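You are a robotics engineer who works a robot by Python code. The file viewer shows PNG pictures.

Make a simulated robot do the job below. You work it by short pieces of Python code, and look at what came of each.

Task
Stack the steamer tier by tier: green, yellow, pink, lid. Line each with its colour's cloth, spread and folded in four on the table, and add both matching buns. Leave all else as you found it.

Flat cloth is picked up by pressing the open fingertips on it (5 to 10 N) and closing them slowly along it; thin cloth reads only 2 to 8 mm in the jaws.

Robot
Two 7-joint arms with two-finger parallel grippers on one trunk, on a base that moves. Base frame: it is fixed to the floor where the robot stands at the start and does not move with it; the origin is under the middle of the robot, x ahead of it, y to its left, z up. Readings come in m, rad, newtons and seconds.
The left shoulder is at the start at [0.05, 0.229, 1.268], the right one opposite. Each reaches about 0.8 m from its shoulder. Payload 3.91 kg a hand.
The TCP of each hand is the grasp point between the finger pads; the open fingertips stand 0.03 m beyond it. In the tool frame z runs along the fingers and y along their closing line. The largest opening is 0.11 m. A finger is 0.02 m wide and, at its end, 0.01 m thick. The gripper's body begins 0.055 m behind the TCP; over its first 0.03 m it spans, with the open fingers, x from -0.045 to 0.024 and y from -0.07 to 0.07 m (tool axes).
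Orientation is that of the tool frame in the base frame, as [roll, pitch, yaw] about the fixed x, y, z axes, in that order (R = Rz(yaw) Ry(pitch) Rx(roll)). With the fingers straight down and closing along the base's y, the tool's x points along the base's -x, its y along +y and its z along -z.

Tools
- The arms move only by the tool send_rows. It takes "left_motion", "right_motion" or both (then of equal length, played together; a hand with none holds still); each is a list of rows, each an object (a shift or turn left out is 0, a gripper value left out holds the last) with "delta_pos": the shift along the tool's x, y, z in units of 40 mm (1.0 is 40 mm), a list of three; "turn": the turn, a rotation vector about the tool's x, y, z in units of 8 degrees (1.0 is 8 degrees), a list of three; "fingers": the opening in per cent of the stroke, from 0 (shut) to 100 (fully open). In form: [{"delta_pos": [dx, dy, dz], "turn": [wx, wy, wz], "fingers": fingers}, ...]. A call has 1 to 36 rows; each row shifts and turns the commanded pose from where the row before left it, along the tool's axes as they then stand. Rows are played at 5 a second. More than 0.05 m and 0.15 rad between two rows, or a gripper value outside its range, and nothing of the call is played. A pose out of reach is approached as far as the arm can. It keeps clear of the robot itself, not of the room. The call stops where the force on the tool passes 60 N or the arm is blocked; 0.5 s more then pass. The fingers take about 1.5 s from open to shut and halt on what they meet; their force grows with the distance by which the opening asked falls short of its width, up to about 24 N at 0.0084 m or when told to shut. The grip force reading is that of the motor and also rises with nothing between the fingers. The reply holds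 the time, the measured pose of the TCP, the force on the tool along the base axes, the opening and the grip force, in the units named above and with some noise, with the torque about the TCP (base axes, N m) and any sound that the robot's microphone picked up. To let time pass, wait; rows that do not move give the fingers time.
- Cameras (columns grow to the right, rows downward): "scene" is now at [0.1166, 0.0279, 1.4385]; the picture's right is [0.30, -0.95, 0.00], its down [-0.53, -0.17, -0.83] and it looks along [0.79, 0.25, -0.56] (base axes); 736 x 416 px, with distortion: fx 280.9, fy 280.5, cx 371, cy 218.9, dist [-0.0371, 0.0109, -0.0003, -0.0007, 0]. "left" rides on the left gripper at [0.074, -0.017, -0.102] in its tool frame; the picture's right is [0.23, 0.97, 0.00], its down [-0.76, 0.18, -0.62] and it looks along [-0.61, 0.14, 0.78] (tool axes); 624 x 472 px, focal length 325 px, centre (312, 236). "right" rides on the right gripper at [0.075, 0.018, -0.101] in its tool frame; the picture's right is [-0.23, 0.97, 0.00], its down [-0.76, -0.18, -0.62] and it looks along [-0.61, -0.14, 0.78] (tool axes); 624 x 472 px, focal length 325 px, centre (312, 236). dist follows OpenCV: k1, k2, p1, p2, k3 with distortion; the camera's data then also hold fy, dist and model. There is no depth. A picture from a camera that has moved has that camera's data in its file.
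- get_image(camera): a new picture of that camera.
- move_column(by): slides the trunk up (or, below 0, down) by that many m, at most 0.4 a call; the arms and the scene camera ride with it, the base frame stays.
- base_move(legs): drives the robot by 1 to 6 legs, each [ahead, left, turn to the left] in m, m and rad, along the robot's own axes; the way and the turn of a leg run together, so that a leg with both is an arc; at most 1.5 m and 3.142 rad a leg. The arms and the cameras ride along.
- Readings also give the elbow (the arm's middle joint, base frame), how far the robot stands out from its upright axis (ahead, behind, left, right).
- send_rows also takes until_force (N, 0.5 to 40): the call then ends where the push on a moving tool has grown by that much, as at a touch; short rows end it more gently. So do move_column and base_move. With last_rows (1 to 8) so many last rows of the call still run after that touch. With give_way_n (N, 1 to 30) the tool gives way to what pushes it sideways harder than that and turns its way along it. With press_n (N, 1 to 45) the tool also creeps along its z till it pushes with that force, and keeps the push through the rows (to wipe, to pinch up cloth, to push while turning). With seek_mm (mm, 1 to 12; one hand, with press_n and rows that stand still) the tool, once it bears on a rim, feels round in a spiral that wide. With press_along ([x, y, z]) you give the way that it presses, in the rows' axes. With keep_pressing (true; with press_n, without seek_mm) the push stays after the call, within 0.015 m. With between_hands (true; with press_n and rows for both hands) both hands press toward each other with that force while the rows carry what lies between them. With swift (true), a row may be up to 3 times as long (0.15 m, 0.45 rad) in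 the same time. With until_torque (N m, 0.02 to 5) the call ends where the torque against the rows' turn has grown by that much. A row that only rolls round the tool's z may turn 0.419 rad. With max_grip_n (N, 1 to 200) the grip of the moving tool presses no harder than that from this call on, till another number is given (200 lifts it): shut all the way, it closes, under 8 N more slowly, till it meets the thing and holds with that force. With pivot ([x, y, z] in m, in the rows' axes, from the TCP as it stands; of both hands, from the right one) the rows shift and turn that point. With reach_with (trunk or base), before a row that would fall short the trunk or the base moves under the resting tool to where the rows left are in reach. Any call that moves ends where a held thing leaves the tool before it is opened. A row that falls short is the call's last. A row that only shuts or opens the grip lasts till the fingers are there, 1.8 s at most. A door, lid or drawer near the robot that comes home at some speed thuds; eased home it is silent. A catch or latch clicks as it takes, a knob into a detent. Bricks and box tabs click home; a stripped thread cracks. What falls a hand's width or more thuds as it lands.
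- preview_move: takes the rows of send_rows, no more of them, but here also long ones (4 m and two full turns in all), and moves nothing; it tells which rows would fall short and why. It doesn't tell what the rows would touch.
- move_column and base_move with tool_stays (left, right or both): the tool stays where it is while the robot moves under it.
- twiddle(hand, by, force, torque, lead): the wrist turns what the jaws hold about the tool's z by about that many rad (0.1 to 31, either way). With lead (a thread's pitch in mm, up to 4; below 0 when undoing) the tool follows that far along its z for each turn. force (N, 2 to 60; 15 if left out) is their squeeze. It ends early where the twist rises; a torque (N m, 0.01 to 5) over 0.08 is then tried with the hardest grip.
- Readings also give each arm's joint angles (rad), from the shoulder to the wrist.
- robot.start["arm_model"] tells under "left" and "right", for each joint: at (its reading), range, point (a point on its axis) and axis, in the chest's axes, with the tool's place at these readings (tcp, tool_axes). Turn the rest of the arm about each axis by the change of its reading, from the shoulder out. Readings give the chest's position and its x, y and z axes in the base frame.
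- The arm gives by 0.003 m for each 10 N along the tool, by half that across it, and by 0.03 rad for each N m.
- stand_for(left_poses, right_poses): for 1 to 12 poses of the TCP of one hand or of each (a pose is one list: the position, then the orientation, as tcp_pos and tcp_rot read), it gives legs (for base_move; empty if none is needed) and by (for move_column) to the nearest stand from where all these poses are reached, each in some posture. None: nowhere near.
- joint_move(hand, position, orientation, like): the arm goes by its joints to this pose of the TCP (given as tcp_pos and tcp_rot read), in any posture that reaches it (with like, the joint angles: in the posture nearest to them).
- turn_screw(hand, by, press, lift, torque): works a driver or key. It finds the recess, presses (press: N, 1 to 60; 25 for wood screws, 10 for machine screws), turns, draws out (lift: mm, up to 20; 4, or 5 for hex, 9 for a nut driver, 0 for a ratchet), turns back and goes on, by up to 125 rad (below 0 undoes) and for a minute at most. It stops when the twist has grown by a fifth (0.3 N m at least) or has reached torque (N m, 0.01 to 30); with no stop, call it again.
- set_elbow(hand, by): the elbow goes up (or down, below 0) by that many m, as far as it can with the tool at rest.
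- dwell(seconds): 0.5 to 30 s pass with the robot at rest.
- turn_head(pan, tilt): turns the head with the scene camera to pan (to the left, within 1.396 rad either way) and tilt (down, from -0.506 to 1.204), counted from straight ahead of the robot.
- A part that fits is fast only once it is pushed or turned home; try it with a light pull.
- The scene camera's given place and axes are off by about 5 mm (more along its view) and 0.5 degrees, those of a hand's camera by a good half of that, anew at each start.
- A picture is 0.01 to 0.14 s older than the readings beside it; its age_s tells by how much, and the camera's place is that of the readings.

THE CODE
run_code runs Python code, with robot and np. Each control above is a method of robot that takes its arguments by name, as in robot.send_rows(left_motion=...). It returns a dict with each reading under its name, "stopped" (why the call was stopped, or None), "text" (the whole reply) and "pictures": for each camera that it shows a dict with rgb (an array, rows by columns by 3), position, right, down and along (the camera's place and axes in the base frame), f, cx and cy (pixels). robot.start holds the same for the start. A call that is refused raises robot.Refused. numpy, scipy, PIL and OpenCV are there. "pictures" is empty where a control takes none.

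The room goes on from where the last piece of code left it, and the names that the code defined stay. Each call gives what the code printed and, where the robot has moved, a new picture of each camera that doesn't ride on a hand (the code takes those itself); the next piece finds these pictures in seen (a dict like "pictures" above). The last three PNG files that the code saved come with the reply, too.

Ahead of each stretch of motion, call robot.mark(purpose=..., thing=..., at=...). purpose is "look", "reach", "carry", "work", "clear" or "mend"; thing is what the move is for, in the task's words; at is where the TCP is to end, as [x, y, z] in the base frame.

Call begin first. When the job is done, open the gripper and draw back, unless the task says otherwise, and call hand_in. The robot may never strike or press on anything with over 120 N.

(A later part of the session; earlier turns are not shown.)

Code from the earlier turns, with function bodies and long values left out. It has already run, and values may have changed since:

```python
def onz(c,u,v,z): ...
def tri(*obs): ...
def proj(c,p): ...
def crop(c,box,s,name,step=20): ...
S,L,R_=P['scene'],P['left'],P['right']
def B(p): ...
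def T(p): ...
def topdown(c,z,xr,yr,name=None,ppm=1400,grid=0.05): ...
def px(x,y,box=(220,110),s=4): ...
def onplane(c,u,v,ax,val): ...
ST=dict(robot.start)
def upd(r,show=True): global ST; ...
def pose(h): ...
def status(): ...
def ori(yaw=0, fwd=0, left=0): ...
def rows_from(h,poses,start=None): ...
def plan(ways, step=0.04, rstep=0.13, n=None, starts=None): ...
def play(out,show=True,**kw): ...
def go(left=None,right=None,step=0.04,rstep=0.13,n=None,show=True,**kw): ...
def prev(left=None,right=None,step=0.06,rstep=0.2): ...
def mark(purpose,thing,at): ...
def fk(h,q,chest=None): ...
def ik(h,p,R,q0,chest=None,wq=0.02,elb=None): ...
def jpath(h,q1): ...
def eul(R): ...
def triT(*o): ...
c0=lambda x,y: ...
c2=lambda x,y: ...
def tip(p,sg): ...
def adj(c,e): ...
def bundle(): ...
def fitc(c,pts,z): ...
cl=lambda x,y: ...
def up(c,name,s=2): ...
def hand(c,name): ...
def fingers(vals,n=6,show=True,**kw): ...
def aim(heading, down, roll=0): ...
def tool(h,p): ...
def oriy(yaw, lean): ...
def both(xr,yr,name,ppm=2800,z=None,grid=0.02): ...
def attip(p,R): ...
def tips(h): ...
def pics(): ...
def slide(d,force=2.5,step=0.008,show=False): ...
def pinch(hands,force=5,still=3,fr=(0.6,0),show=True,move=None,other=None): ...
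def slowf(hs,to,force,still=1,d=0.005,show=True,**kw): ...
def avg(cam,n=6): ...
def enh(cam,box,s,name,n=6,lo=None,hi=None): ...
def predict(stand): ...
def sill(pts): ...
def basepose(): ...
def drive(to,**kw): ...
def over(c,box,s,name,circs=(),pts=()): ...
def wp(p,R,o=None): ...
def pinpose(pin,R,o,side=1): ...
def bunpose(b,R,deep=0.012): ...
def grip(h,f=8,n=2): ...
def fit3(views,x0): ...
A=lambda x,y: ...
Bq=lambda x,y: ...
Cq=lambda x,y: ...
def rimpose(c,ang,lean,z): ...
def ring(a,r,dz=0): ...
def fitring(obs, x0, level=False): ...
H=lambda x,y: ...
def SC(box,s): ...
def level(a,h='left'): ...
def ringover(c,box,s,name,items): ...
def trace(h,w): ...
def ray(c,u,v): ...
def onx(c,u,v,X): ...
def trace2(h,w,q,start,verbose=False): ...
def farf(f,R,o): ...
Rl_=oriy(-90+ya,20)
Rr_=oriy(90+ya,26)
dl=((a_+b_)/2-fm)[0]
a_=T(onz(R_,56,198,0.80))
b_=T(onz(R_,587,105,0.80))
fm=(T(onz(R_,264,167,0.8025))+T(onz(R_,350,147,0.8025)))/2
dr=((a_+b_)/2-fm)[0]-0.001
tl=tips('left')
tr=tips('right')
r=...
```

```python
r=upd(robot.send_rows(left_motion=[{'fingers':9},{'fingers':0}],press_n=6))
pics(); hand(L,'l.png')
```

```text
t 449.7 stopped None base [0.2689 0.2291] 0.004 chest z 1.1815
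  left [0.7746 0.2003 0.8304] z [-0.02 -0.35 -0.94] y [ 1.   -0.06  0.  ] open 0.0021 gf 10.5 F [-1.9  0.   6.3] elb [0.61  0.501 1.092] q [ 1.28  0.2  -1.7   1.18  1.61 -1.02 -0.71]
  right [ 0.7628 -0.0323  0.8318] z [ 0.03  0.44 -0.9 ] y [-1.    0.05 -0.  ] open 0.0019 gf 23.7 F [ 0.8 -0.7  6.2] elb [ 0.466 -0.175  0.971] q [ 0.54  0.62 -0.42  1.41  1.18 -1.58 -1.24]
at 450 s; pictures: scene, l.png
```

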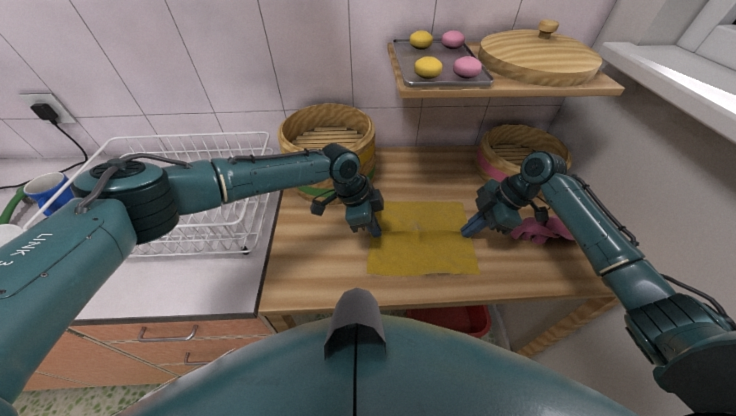

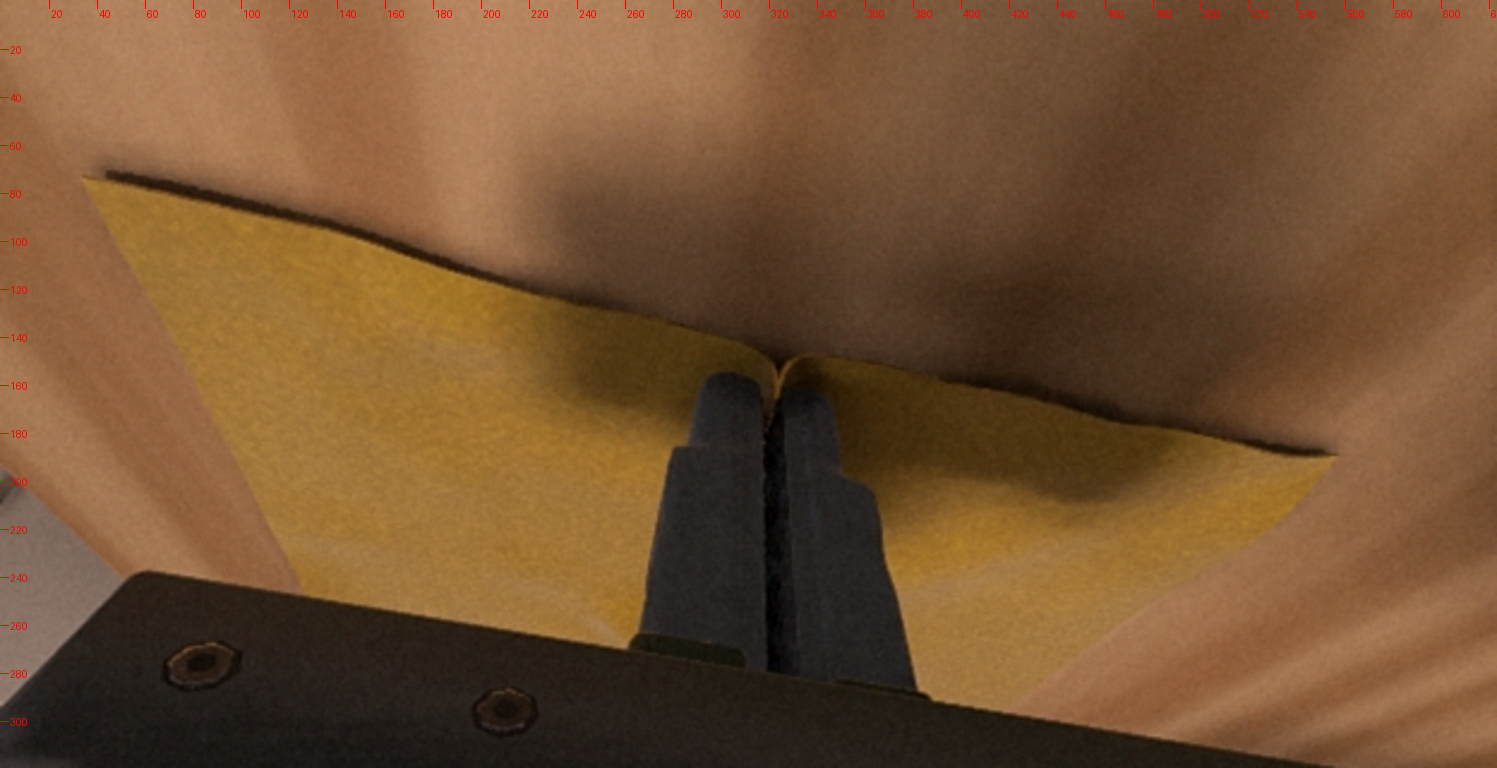

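```python
a_=T(onz(L,34,73,0.803));b_=T(onz(L,557,189,0.801));c_=T(onz(L,323,160,0.803));print(np.linalg.norm(a_-c_),np.linalg.norm(b_-c_))
tl=tips('left');tr=tips('right');print(tl,tr)
Rl2=ori(-90,15,-20);Rr2=ori(90,15,26)
wl=[wp(tl+[0.003,0.001,0.05],Rl_),wp([0.805,0.194,0.925],Rl2)];wr=[wp(tr+[0.005,-0.001,0.05],Rr_),wp([0.805,-0.021,0.927],Rr2)]
trace('right',wr)
go(left=wl,right=wr,step=0.018)
pics(); hand(L,'l.png'); hand(R_,'r.png')
u,v=proj(S,B([0.79,0.09,0.86]))[0]
enh('scene',(int(u)-100,int(v)-60,int(u)+100,int(v)+60),5,'s2.png')
```

```text
0.1079526985221915 0.10648197069558162
[0.774  0.1899 0.8023] [ 0.7636 -0.019   0.8049]
right sill 0.16 err 0.0 0.0 end q [ 0.66  0.68 -0.34  1.6   1.18 -1.61 -1.16] elbow [ 0.483 -0.19   1.   ] wrist [ 0.75  -0.116  1.118]
["left joints allow a turn about the tool's z of: [2.618, -4.014]", "right joints allow a turn about the tool's z of: [4.363, -1.92]", 'stops so far: 1']
t 452.0 stopped None base [0.2689 0.2291] 0.004 chest z 1.1812
  left [0.7976 0.205  0.9484] z [ 0.25 -0.34 -0.91] y [0.97 0.05 0.25] open 0.0021 gf 10.4 F [-0.7 -0.2  0.1] elb [0.616 0.534 1.161] q [ 1.51  0.31 -1.68  1.48  1.4  -1.02 -0.36]
  right [ 0.7981 -0.0331  0.9486] z [ 0.25  0.43 -0.87] y [-0.97  0.06 -0.25] open 0.0019 gf 23.8 F [-0.5 -0.1  0. ] elb [ 0.484 -0.19   0.998] q [ 0.66  0.68 -0.35  1.6   1.18 -1.6  -1.17]
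at 453 s; pictures: scene, l.png, r.png, s2.png
```

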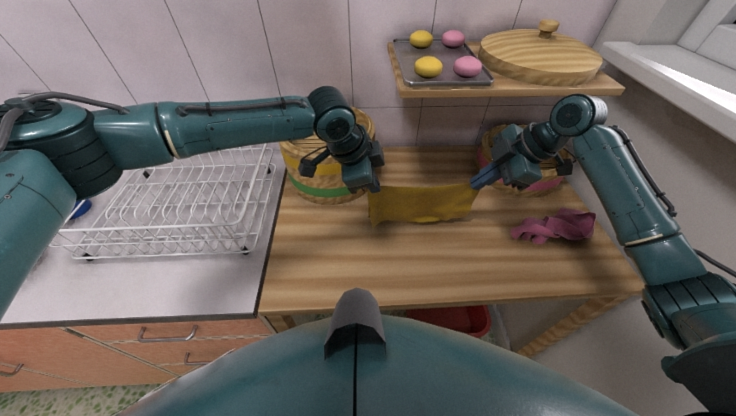

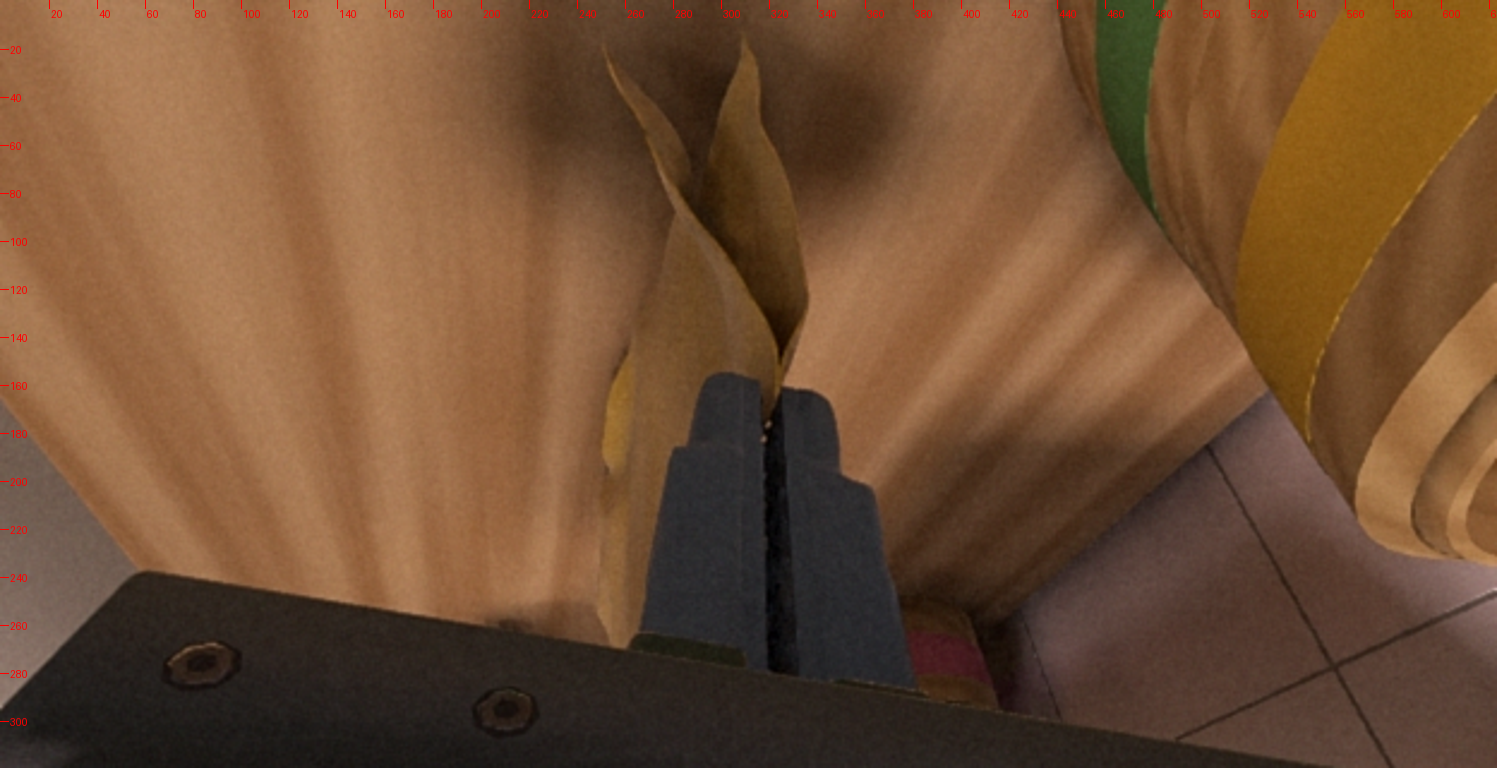

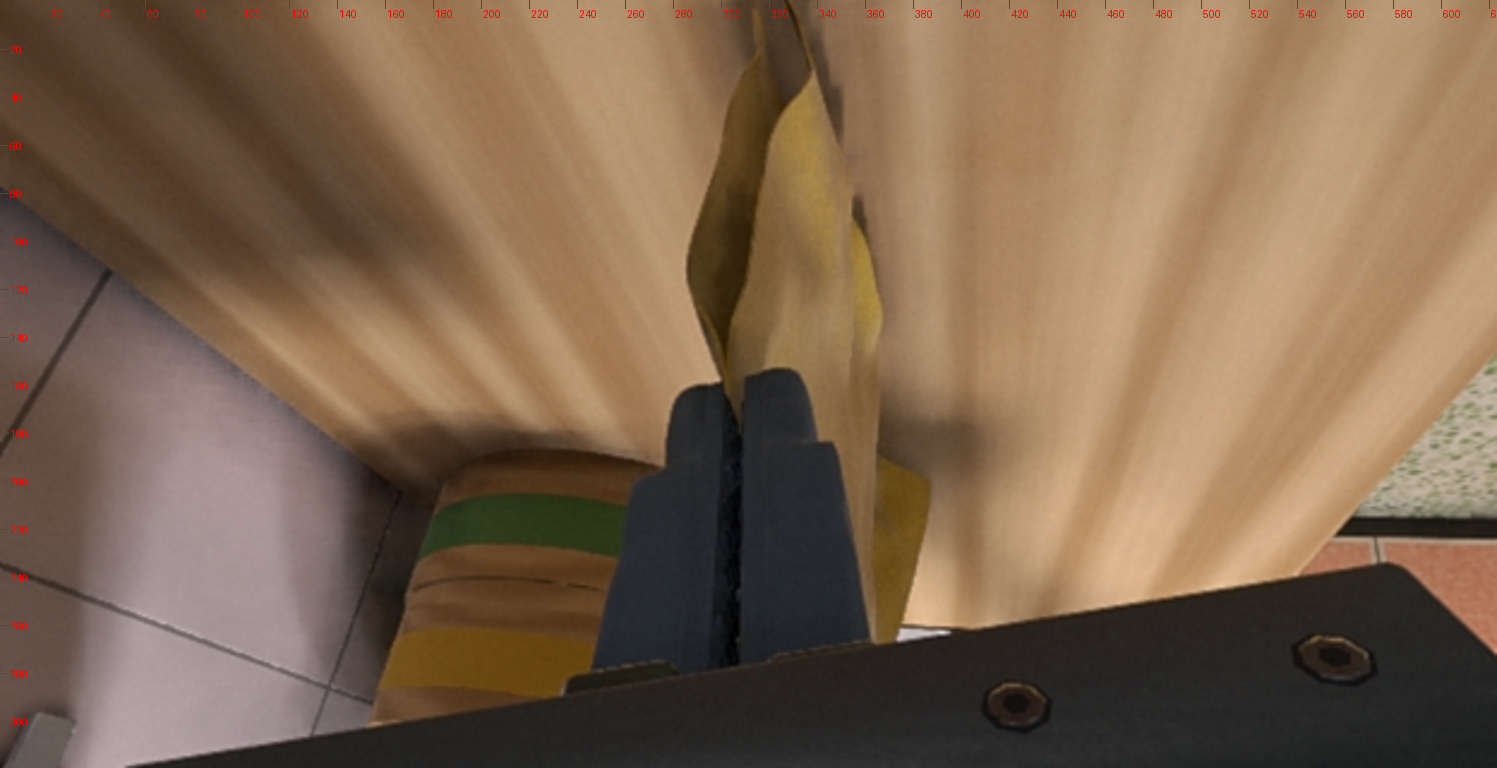

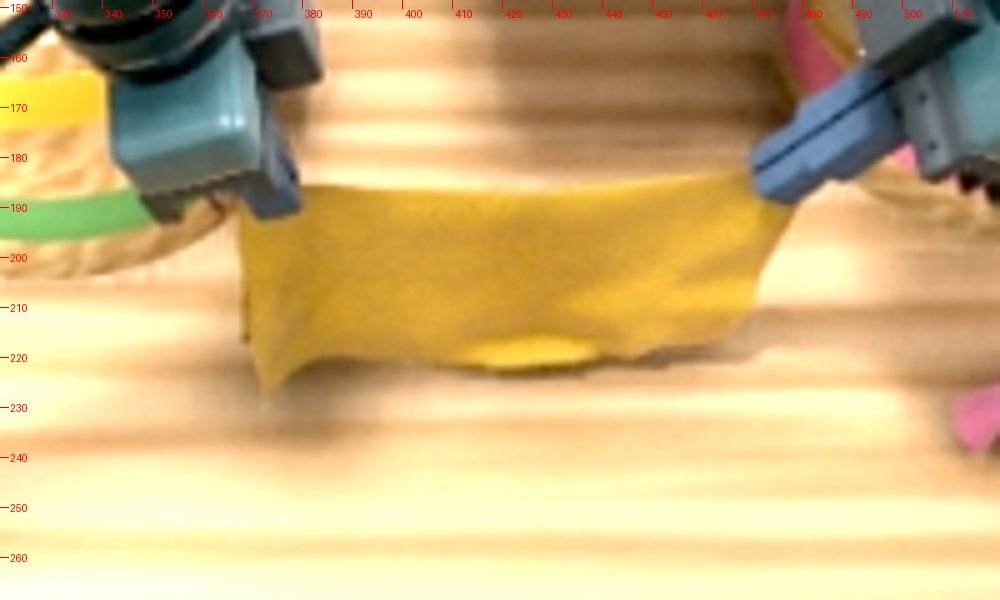

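```python
XS=[(0.72,0.94),(0.60,0.94),(0.57,0.925),(0.572,0.875),(0.62,0.855),(0.68,0.832),(0.738,0.816)]
FW=[8,0,-5,-12,-20,-26,-30]
LR=[30,38,42,42,38,33,30]
wl=[wp([x,0.195,z],ori(-90,f,-20)) for (x,z),f in zip(XS,FW)]
wr=[wp([x,-0.019,z+0.002],ori(90,f,l)) for (x,z),f,l in zip(XS,FW,LR)]
trace('left',wl);trace('right',wr[:4]);trace('right',wr);prev(left=wl,right=wr)
```

```text
left sill 0.597 err 0.0 0.0 end q [ 1.23 -0.02 -1.58  0.62  1.97 -1.53 -1.  ] elbow [0.608 0.43  1.079] wrist [0.846 0.267 0.994]
right sill 0.125 err 0.0 0.0 end q [-0.05  0.81  0.06  1.98  1.64 -1.78 -1.11] elbow [ 0.328 -0.227  0.968] wrist [ 0.614 -0.165  1.036]
right sill 0.125 err 0.0 0.0 end q [ 0.87  0.47 -0.6   0.82  1.32 -1.99 -1.4 ] elbow [ 0.544 -0.13   1.012] wrist [ 0.843 -0.124  0.98 ]
every row is in reach
at 453 s; pictures: scene
```

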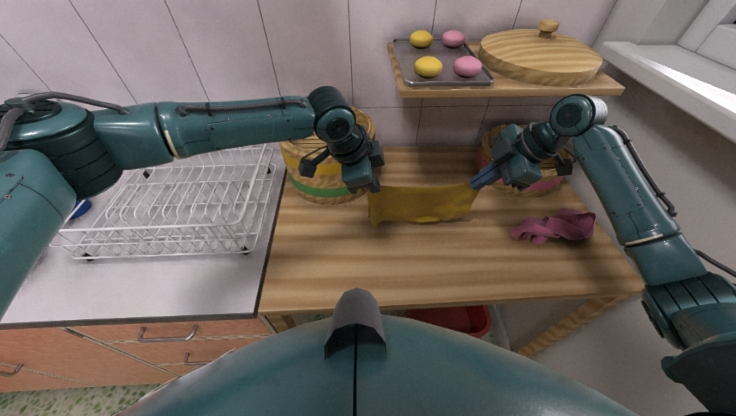

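```python
XS=[(0.72,0.942),(0.60,0.942),(0.568,0.928),(0.57,0.878),(0.62,0.856),(0.68,0.832),(0.728,0.815)]
FW=[8,2,-2,-6,-14,-20,-24]
LR=[30,35,37,37,34,31,29]
YL=[0.205,0.212,0.212,0.212,0.21,0.208,0.207]
wl=[wp([x,y,z],ori(-90,f,-20)) for (x,z),f,y in zip(XS,FW,YL)]
wr=[wp([x,y-0.215,z+0.002],ori(90,f,l)) for (x,z),f,l,y in zip(XS,FW,LR,YL)]
upd(robot.set_elbow(hand='right',by=-0.02),False)
trace('right',wr[:4])
mark('work','yellow cloth',wl[-1][0])
go(left=wl[:4],right=wr[:4],step=0.022)
trace('right',wr[4:]);trace('left',wl[4:])
pics(); hand(L,'l.png'); hand(R_,'r.png')
```

```text
right sill 0.166 err 0.0 0.0 end q [-0.07  0.66  0.14  2.13  1.43 -1.87 -1.05] elbow [ 0.321 -0.193  0.937] wrist [ 0.591 -0.135  1.055]
["left joints allow a turn about the tool's z of: [2.967, -2.967]", "right joints allow a turn about the tool's z of: [4.014, -1.92]", 'stops so far: 1']
t 457.9 stopped None base [0.2689 0.2291] 0.004 chest z 1.1814
  left [0.5728 0.2219 0.9052] z [-0.1  -0.34 -0.94] y [ 0.99 -0.02 -0.1 ] open 0.0021 gf 10.4 F [-0.6 -0.4  0. ] elb [0.597 0.581 1.137] q [ 1.43  0.48 -1.77  2.1   1.4  -1.06  0.05]
  right [ 0.5728 -0.0202  0.9039] z [-0.1   0.6  -0.79] y [-0.99 -0.03  0.1 ] open 0.0019 gf 24.7 F [-0.4 -0.  -0.3] elb [ 0.319 -0.234  0.976] q [-0.1   0.85  0.05  2.13  1.54 -1.67 -1.03]
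right sill 0.147 err 0.0 0.0 end q [ 0.73  0.51 -0.5   1.09  1.29 -1.94 -1.29] elbow [ 0.515 -0.143  0.988] wrist [ 0.814 -0.111  0.991]
left sill 0.612 err 0.0 0.0 end q [ 1.25  0.15 -1.62  0.96  1.91 -1.37 -0.86] elbow [0.609 0.483 1.083] wrist [0.816 0.28  1.003]
at 458 s; pictures: scene, l.png, r.png
```

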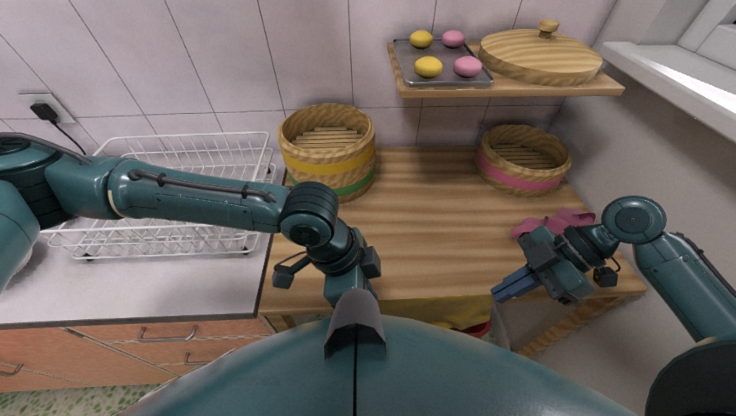

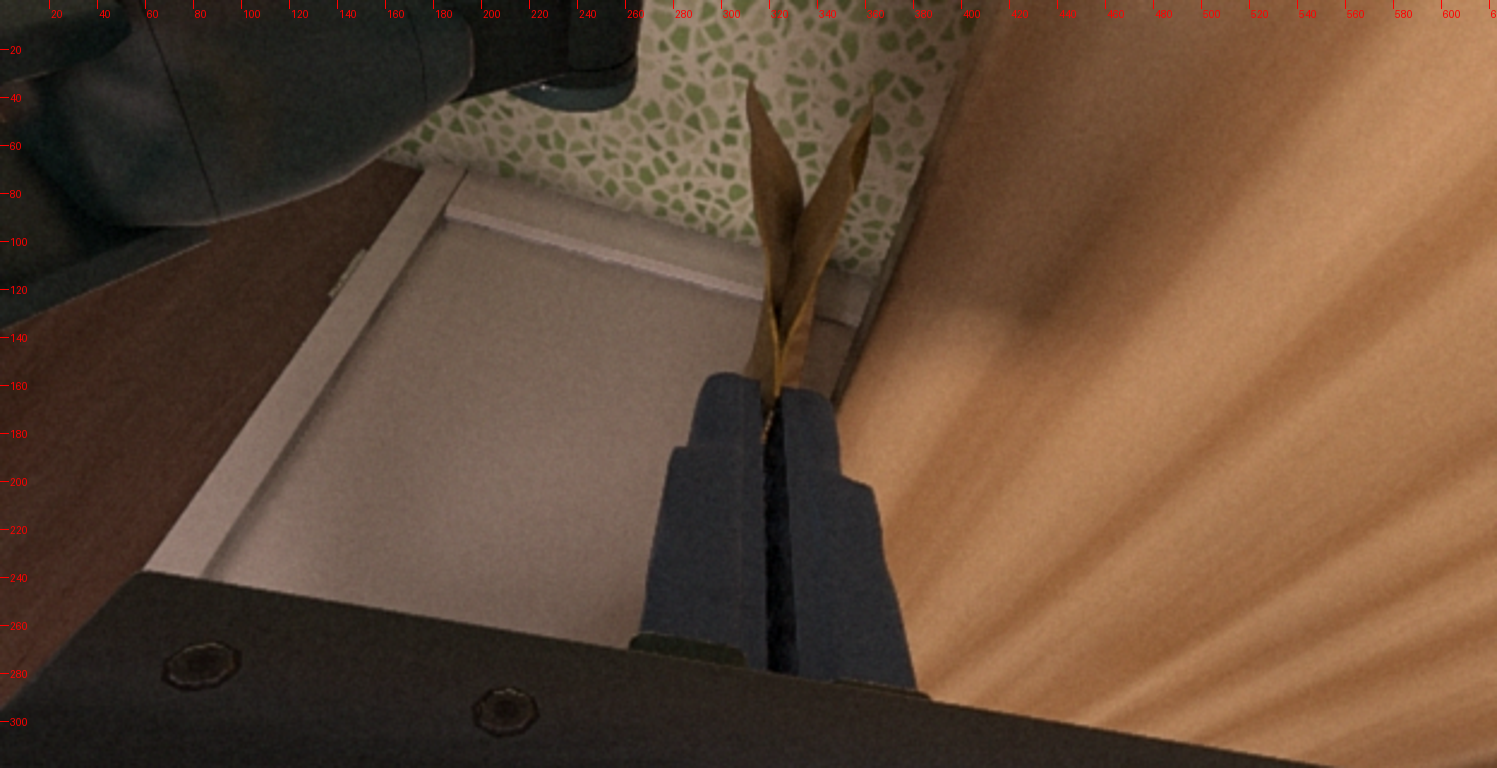

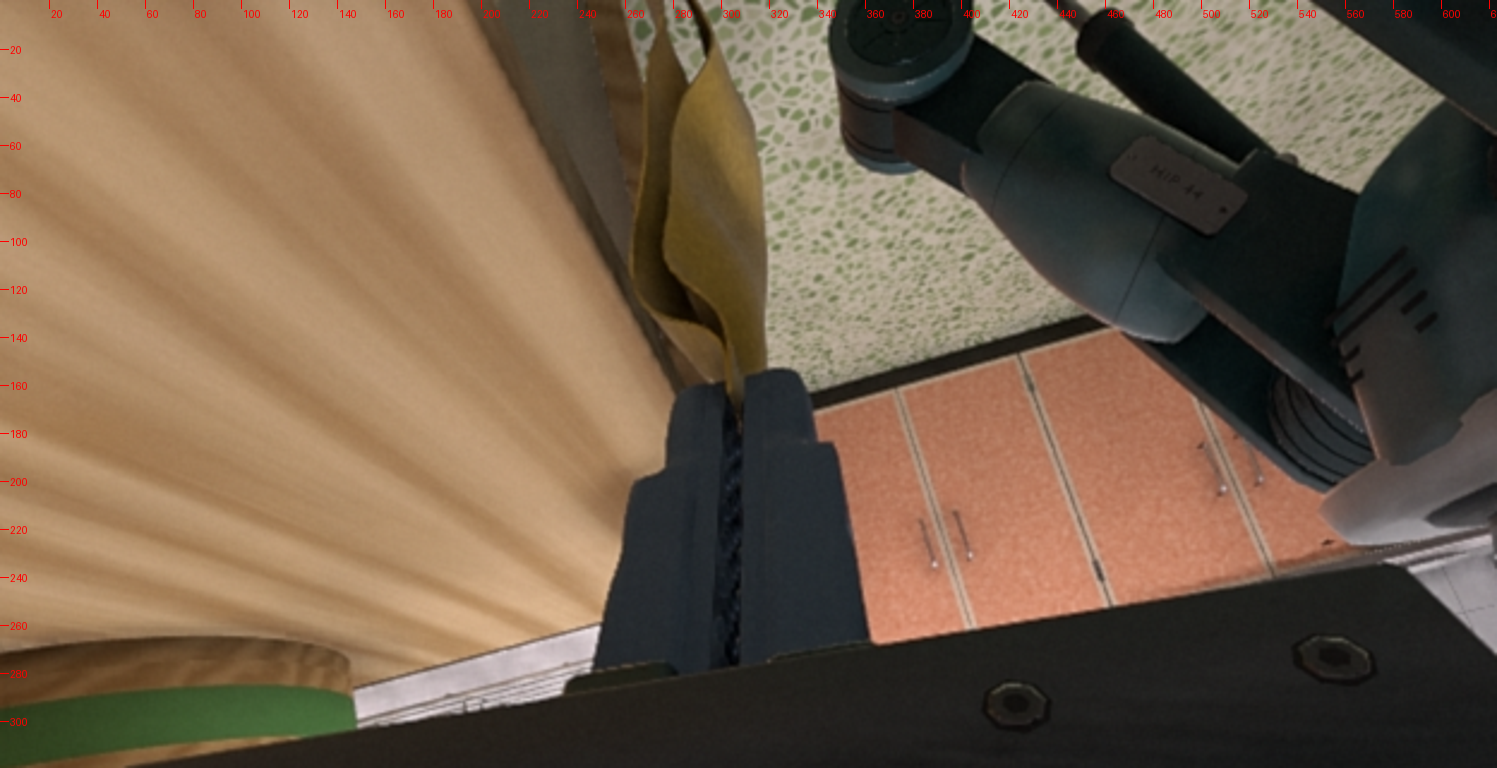

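```python
go(left=wl[4:],right=wr[4:],step=0.014)
pics(); hand(L,'l.png'); hand(R_,'r.png')
topdown(S,0.80,(0.56,0.84),(-0.12,0.32),'td.png',2400,0.02)
```

```text
["left joints allow a turn about the tool's z of: [2.094, -4.014]", "right joints allow a turn about the tool's z of: [4.189, -1.745]", 'stops so far: 1']
t 462.0 stopped None base [0.2689 0.2291] 0.004 chest z 1.1812
  left [0.7392 0.2166 0.8408] z [-0.4  -0.34 -0.85] y [ 0.92 -0.07 -0.4 ] open 0.0021 gf 10.3 F [-1.1 -0.7  0. ] elb [0.61  0.485 1.084] q [ 1.25  0.15 -1.63  0.98  1.93 -1.36 -0.85]
  right [ 0.7393 -0.0219  0.8406] z [-0.39  0.47 -0.79] y [-0.92 -0.1   0.39] open 0.0019 gf 24.0 F [-0.5 -0.4  0.1] elb [ 0.518 -0.164  1.008] q [ 0.8   0.6  -0.71  1.09  1.47 -1.84 -1.26]
at 462 s; pictures: scene, l.png, r.png, td.png
```

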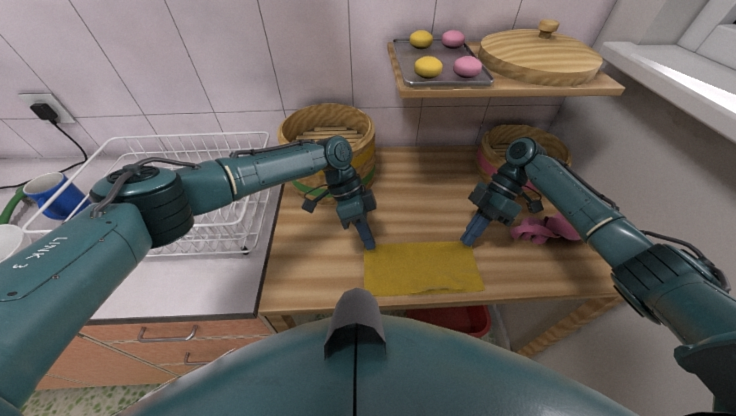

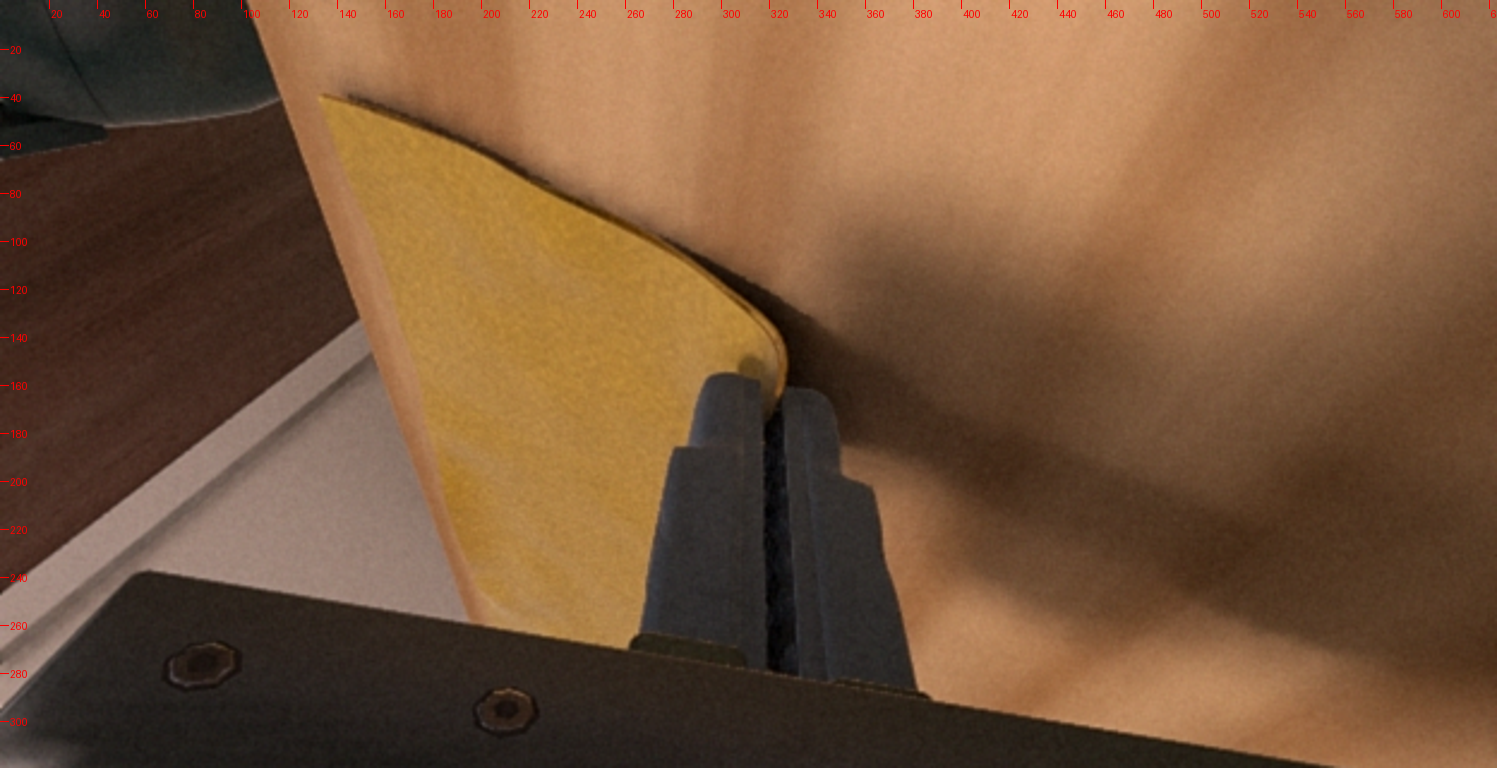

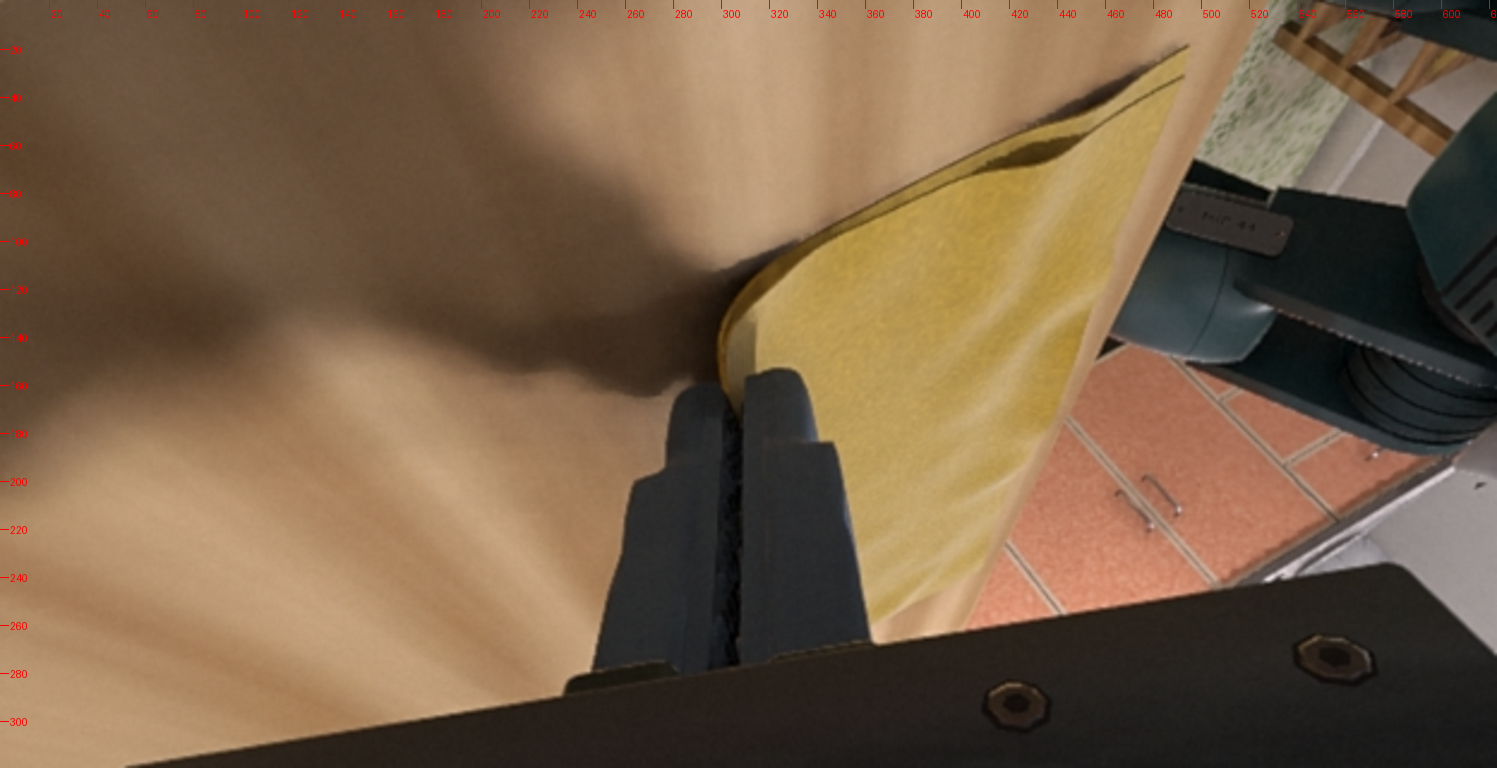

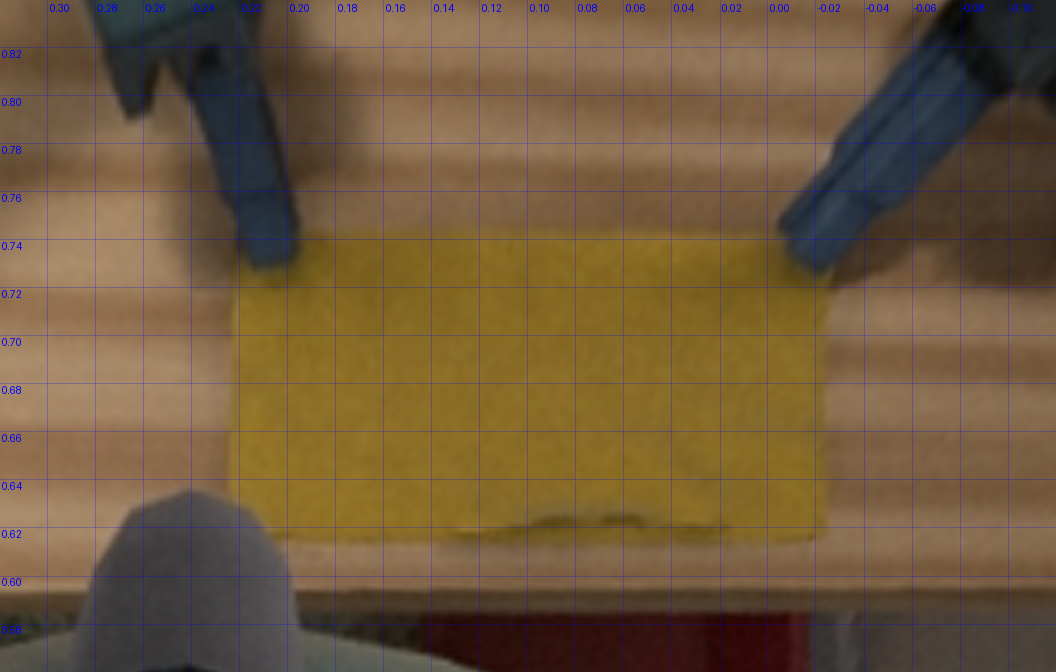

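```python
mark('clear','yellow cloth',[0.75,0.22,0.88])
upd(robot.send_rows(left_motion=[{'fingers':18}],right_motion=[{'fingers':18}]),False)
pl,Rl0=pose('left');pr,Rr0=pose('right');tl=tips('left');tr=tips('right')
R2f=oriy(0,0)
wl=[wp(tl+[0.02,0.008,0.025],Rl0,0.02),wp([0.725,0.175,0.885],ori(-55,-10,-10),0.06),wp([0.684,0.102,0.875],R2f,0.105)]
wr=[wp(tr+[0.02,-0.012,0.025],Rr0,0.02),wp([0.745,-0.06,0.875],ori(90,-5,32),0.03),wp([0.745,-0.085,0.89],ori(90,12,30),0.03)]
trace('right',wr);trace('left',wl)
mark('reach','yellow cloth',attip([0.684,0.102,0.803],R2f))
go(left=wl,right=wr,step=0.025,rstep=0.14)
pics(); hand(L,'l.png'); hand(R_,'r.png')
topdown(S,0.80,(0.56,0.84),(-0.12,0.32),'td.png',2400,0.02)
```

```text
right sill 0.084 err 0.0 0.0 end q [ 0.45  1.   -0.37  1.66  1.51 -1.4  -1.3 ] elbow [ 0.411 -0.258  1.033] wrist [ 0.701 -0.194  1.076]
left sill 0.43 err 0.0 0.0 end q [ 1.58 -0.18 -1.88  1.25  1.68 -1.28  1.41] elbow [0.618 0.383 1.179] wrist [0.684 0.102 1.095]
["left joints allow a turn about the tool's z of: [4.363, -1.571]", "right joints allow a turn about the tool's z of: [4.189, -1.571]", 'stops so far: 1']
t 466.3 stopped None base [0.2689 0.2291] 0.004 chest z 1.1816
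  left [0.6843 0.1027 0.9046] z [ 0.01 -0.   -1.  ] y [-0.  1. -0.] open 0.1052 gf 0.1 F [-0.5 -0.3  0.1] elb [0.618 0.383 1.183] q [ 1.6  -0.18 -1.9   1.26  1.7  -1.26  1.41]
  right [ 0.7398 -0.1004  0.9147] z [ 0.2   0.5  -0.84] y [-0.98  0.05 -0.2 ] open 0.0299 gf 0.1 F [-0.3 -0.  -0.2] elb [ 0.411 -0.265  1.047] q [ 0.49  1.05 -0.46  1.65  1.57 -1.34 -1.3 ]
at 466 s; pictures: scene, l.png, r.png, td.png
```

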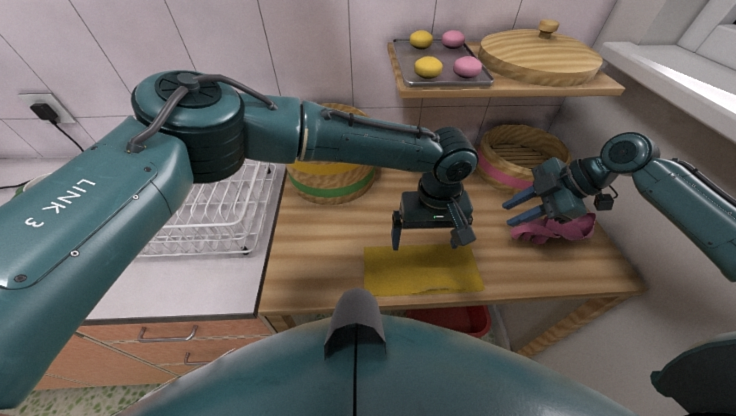

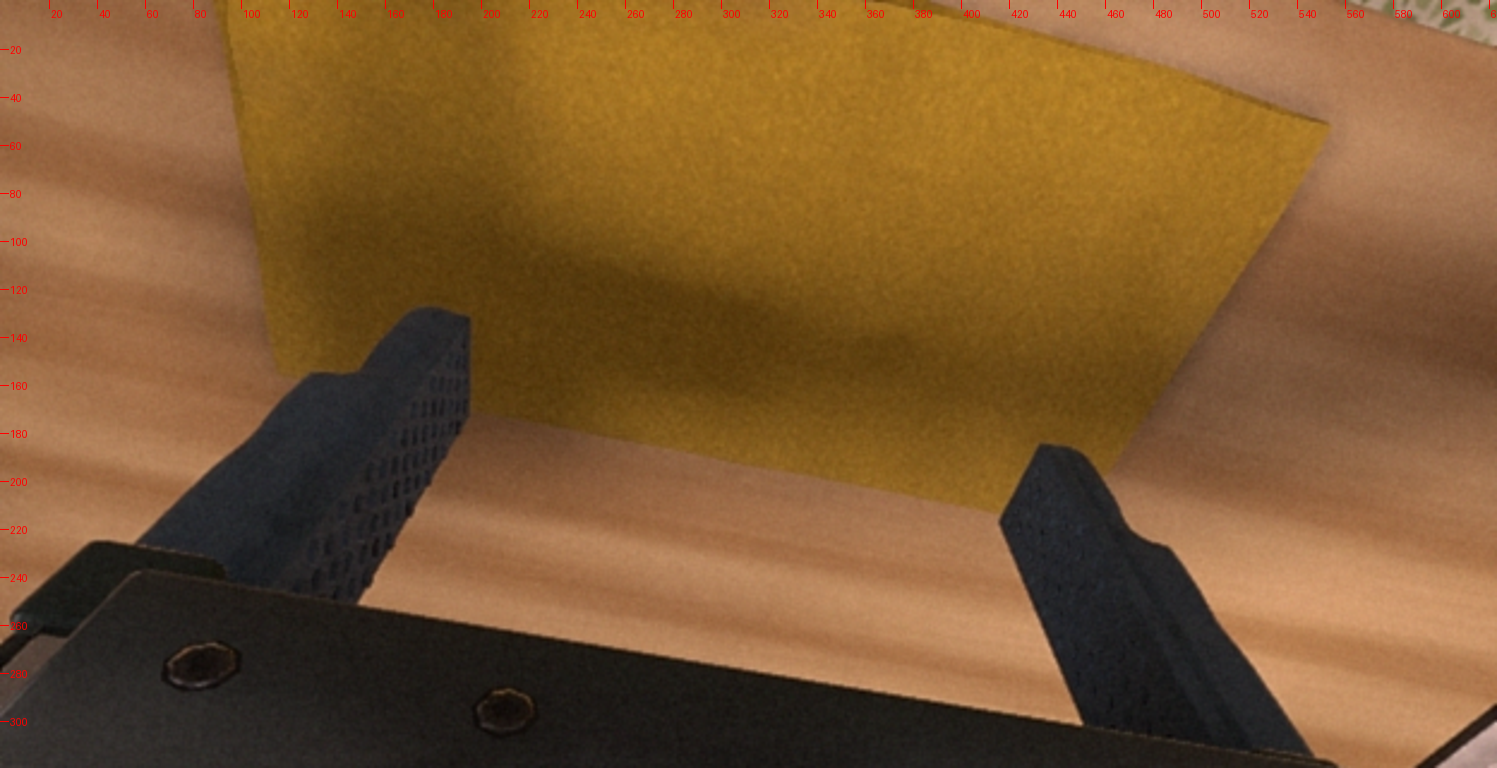

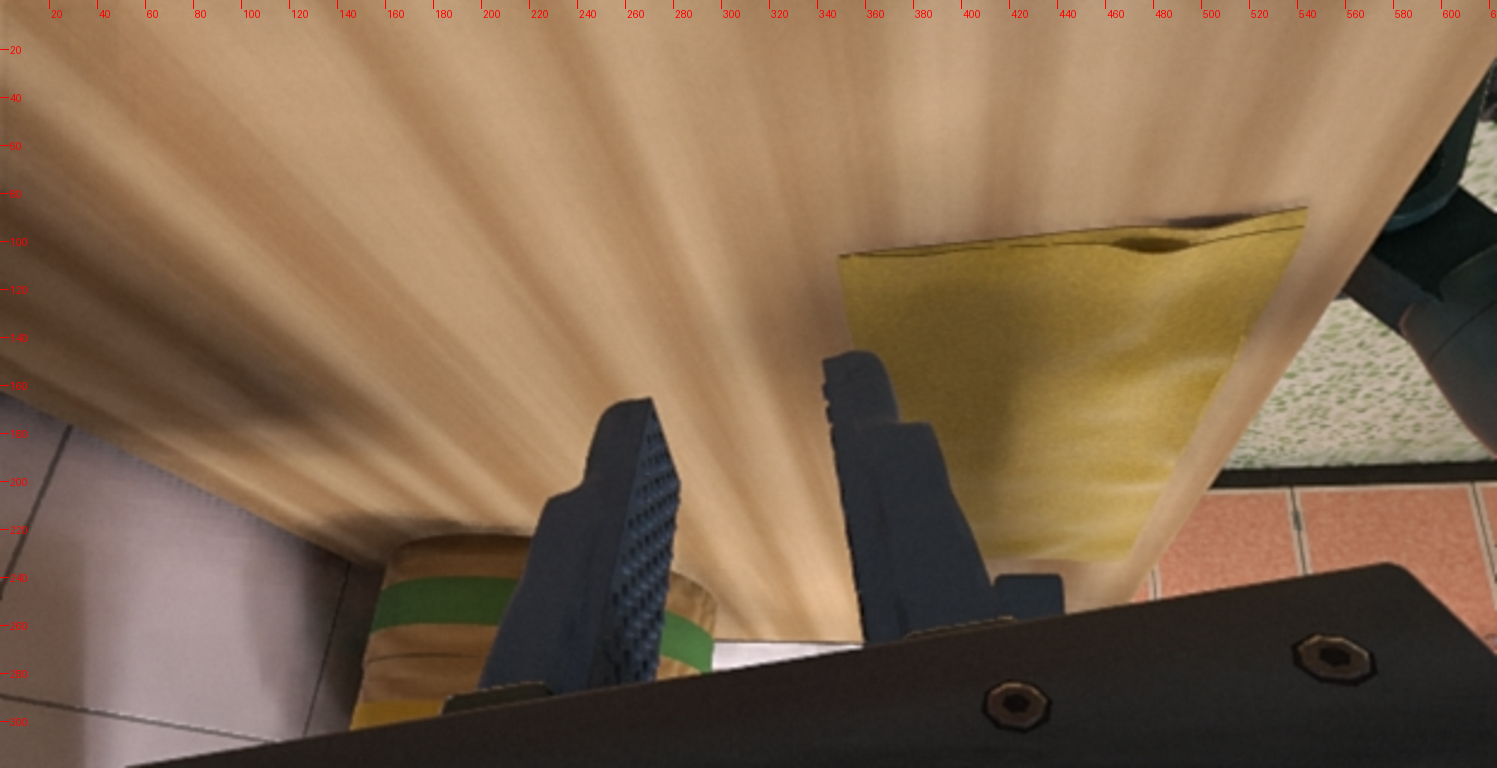

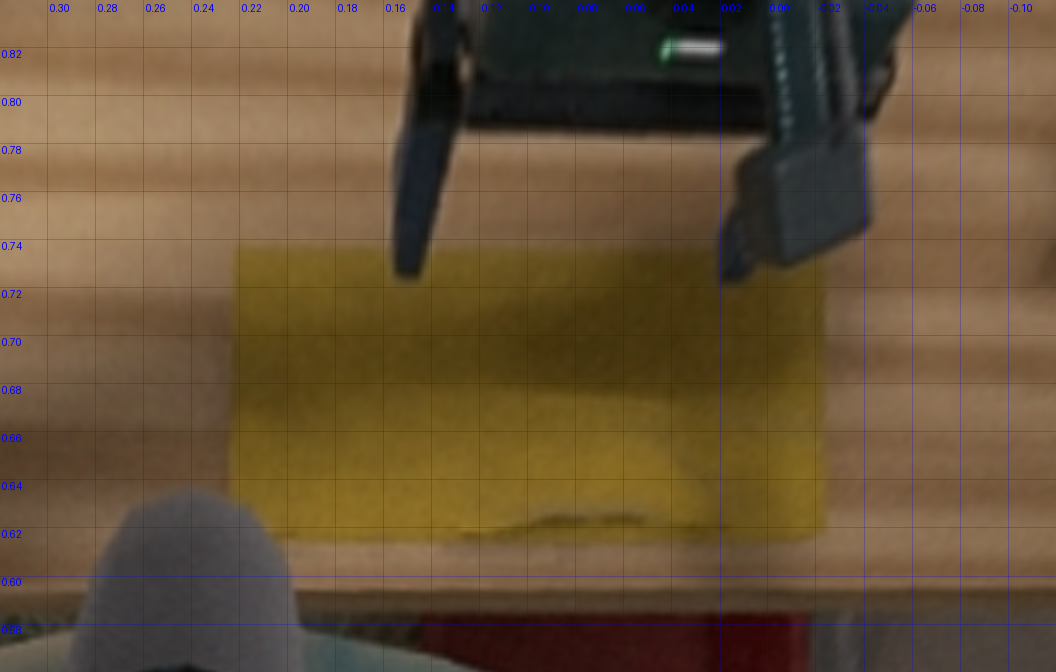

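```python
upd(robot.set_elbow(hand='right',by=-0.11),False)
for uv in((553,51),(115,155),(463,195),(92,0),(500,135),(104,80)): print(uv,T(onz(L,*uv,0.802)).round(4))
yl=T(onz(L,500,135,0.802))[1];yr=T(onz(L,104,80,0.802))[1];print(yl,yr,(yl+yr)/2)
tc=np.array([0.686,(yl+yr)/2,0.804])
mark('work','yellow cloth',attip(tc,R2f))
go(left=[wp(tc,R2f,0.105)],step=0.016)
pics(); hand(L,'l.png')
```

```text
(553, 51) [0.6135 0.2239 0.802 ]
(115, 155) [ 0.736  -0.0237  0.802 ]
(463, 195) [0.7104 0.2233 0.802 ]
(92, 0) [ 0.648  -0.0232  0.802 ]
(500, 135) [0.6634 0.2233 0.802 ]
(104, 80) [ 0.6873 -0.0233  0.802 ]
0.2232563218169816 -0.023336962604180674 0.09995967960640047
["left joints allow a turn about the tool's z of: [4.363, -1.571]", 'stops so far: 1']
t 469.4 stopped None base [0.2689 0.2291] 0.004 chest z 1.1797
  left [0.686  0.0998 0.8337] z [-0.  0. -1.] y [0. 1. 0.] open 0.1052 gf 0.0 F [-0.5 -0.2  0.2] elb [0.61  0.367 1.139] q [ 1.46 -0.24 -1.99  1.12  1.65 -1.18  1.36]
  right [ 0.7395 -0.1008  0.9148] z [ 0.2   0.5  -0.84] y [-0.98  0.05 -0.2 ] open 0.0299 gf 0.1 F [-0.4 -0.2 -0.3] elb [ 0.437 -0.157  0.939] q [ 0.39  0.52  0.16  1.65  1.05 -1.88 -1.44]
at 469 s; pictures: scene, l.png
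```

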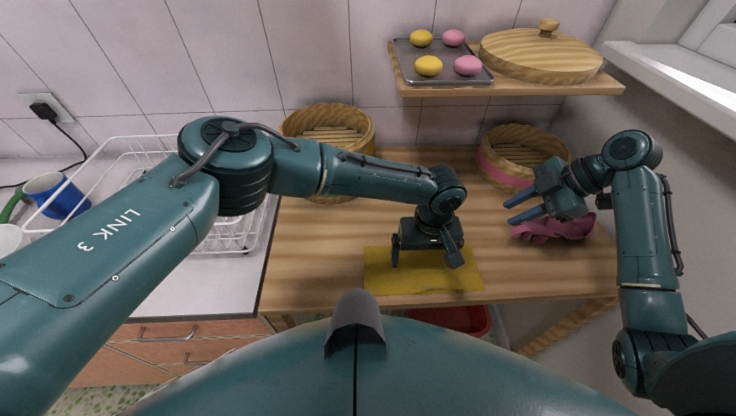

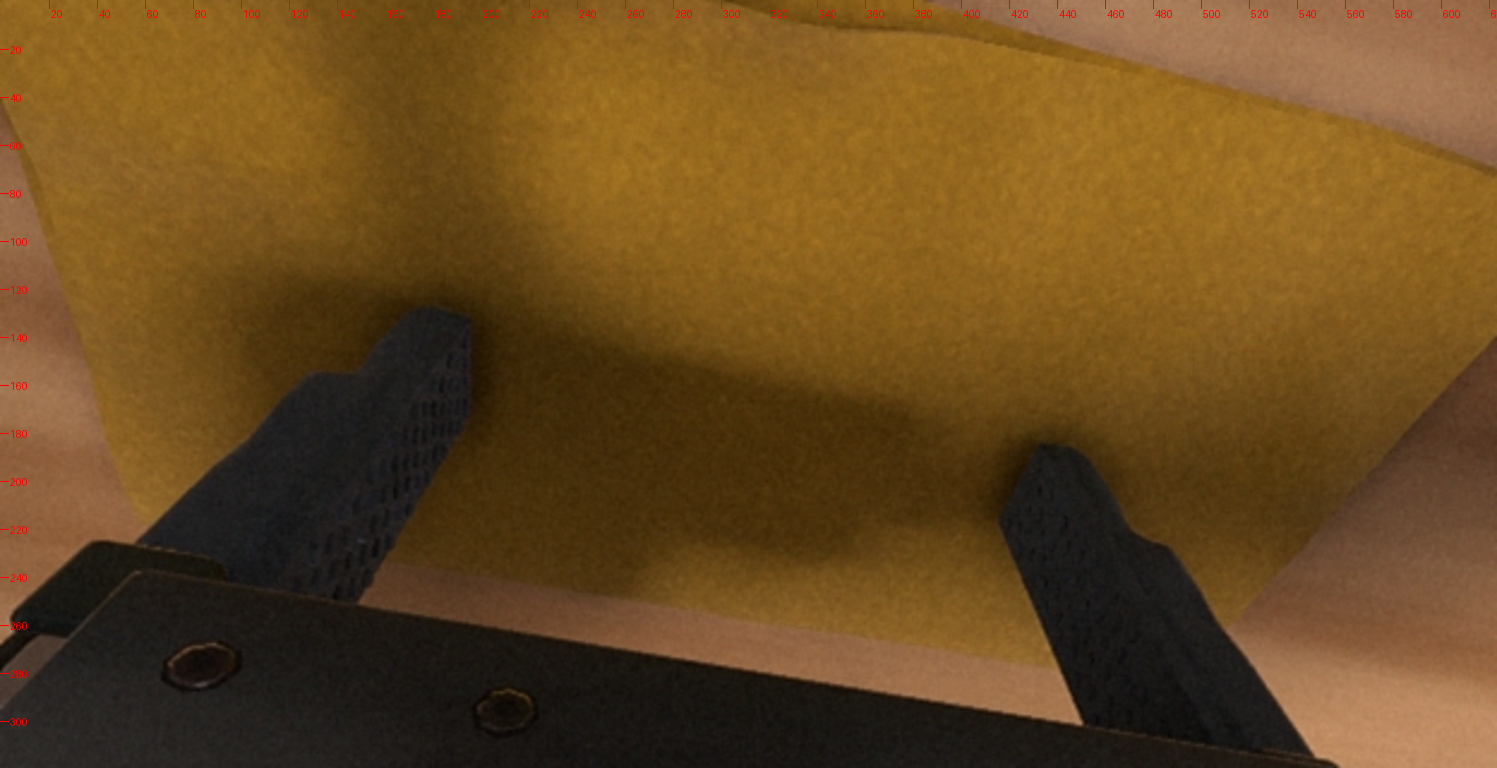

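```python
def gather(hs,force,still=3,d=0.005,last=0.015):
    o=max(ST[h+'_opening'] for h in hs);n=int(np.ceil((o-last)/d))
    rw={h+'_motion':[{'delta_pos':[0,0,0]}]*still+[{'delta_pos':[0.003*(-1)**i,0,0],'fingers':float((ST[h+'_opening']+(last-ST[h+'_opening'])*(i+1)/n)/0.11*100)} for i in range(n)]+[{'fingers':0}] for h in hs}
    return upd(robot.send_rows(**rw,press_n=force))
gather(['left'],10,still=4,d=0.0045)
pics(); hand(L,'l.png'); hand(R_,'r.png')
topdown(S,0.80,(0.56,0.84),(-0.12,0.32),'td.png',2400,0.02)
```

```text
t 481.1 stopped None base [0.2689 0.2291] 0.004 chest z 1.1796
  left [0.6858 0.0988 0.8295] z [ 0.   -0.01 -1.  ] y [-0.    1.   -0.01] open 0.006 gf 4.2 F [ 0.  -0.7 10. ] elb [0.61  0.367 1.134] q [ 1.44 -0.24 -1.98  1.12  1.63 -1.16  1.37]
  right [ 0.7389 -0.1008  0.9154] z [ 0.19  0.5  -0.84] y [-0.98  0.05 -0.2 ] open 0.0299 gf 0.1 F [-0.5 -0.2  0.1] elb [ 0.437 -0.157  0.939] q [ 0.39  0.52  0.16  1.65  1.05 -1.88 -1.44]
at 481 s; pictures: scene, l.png, r.png, td.png
```

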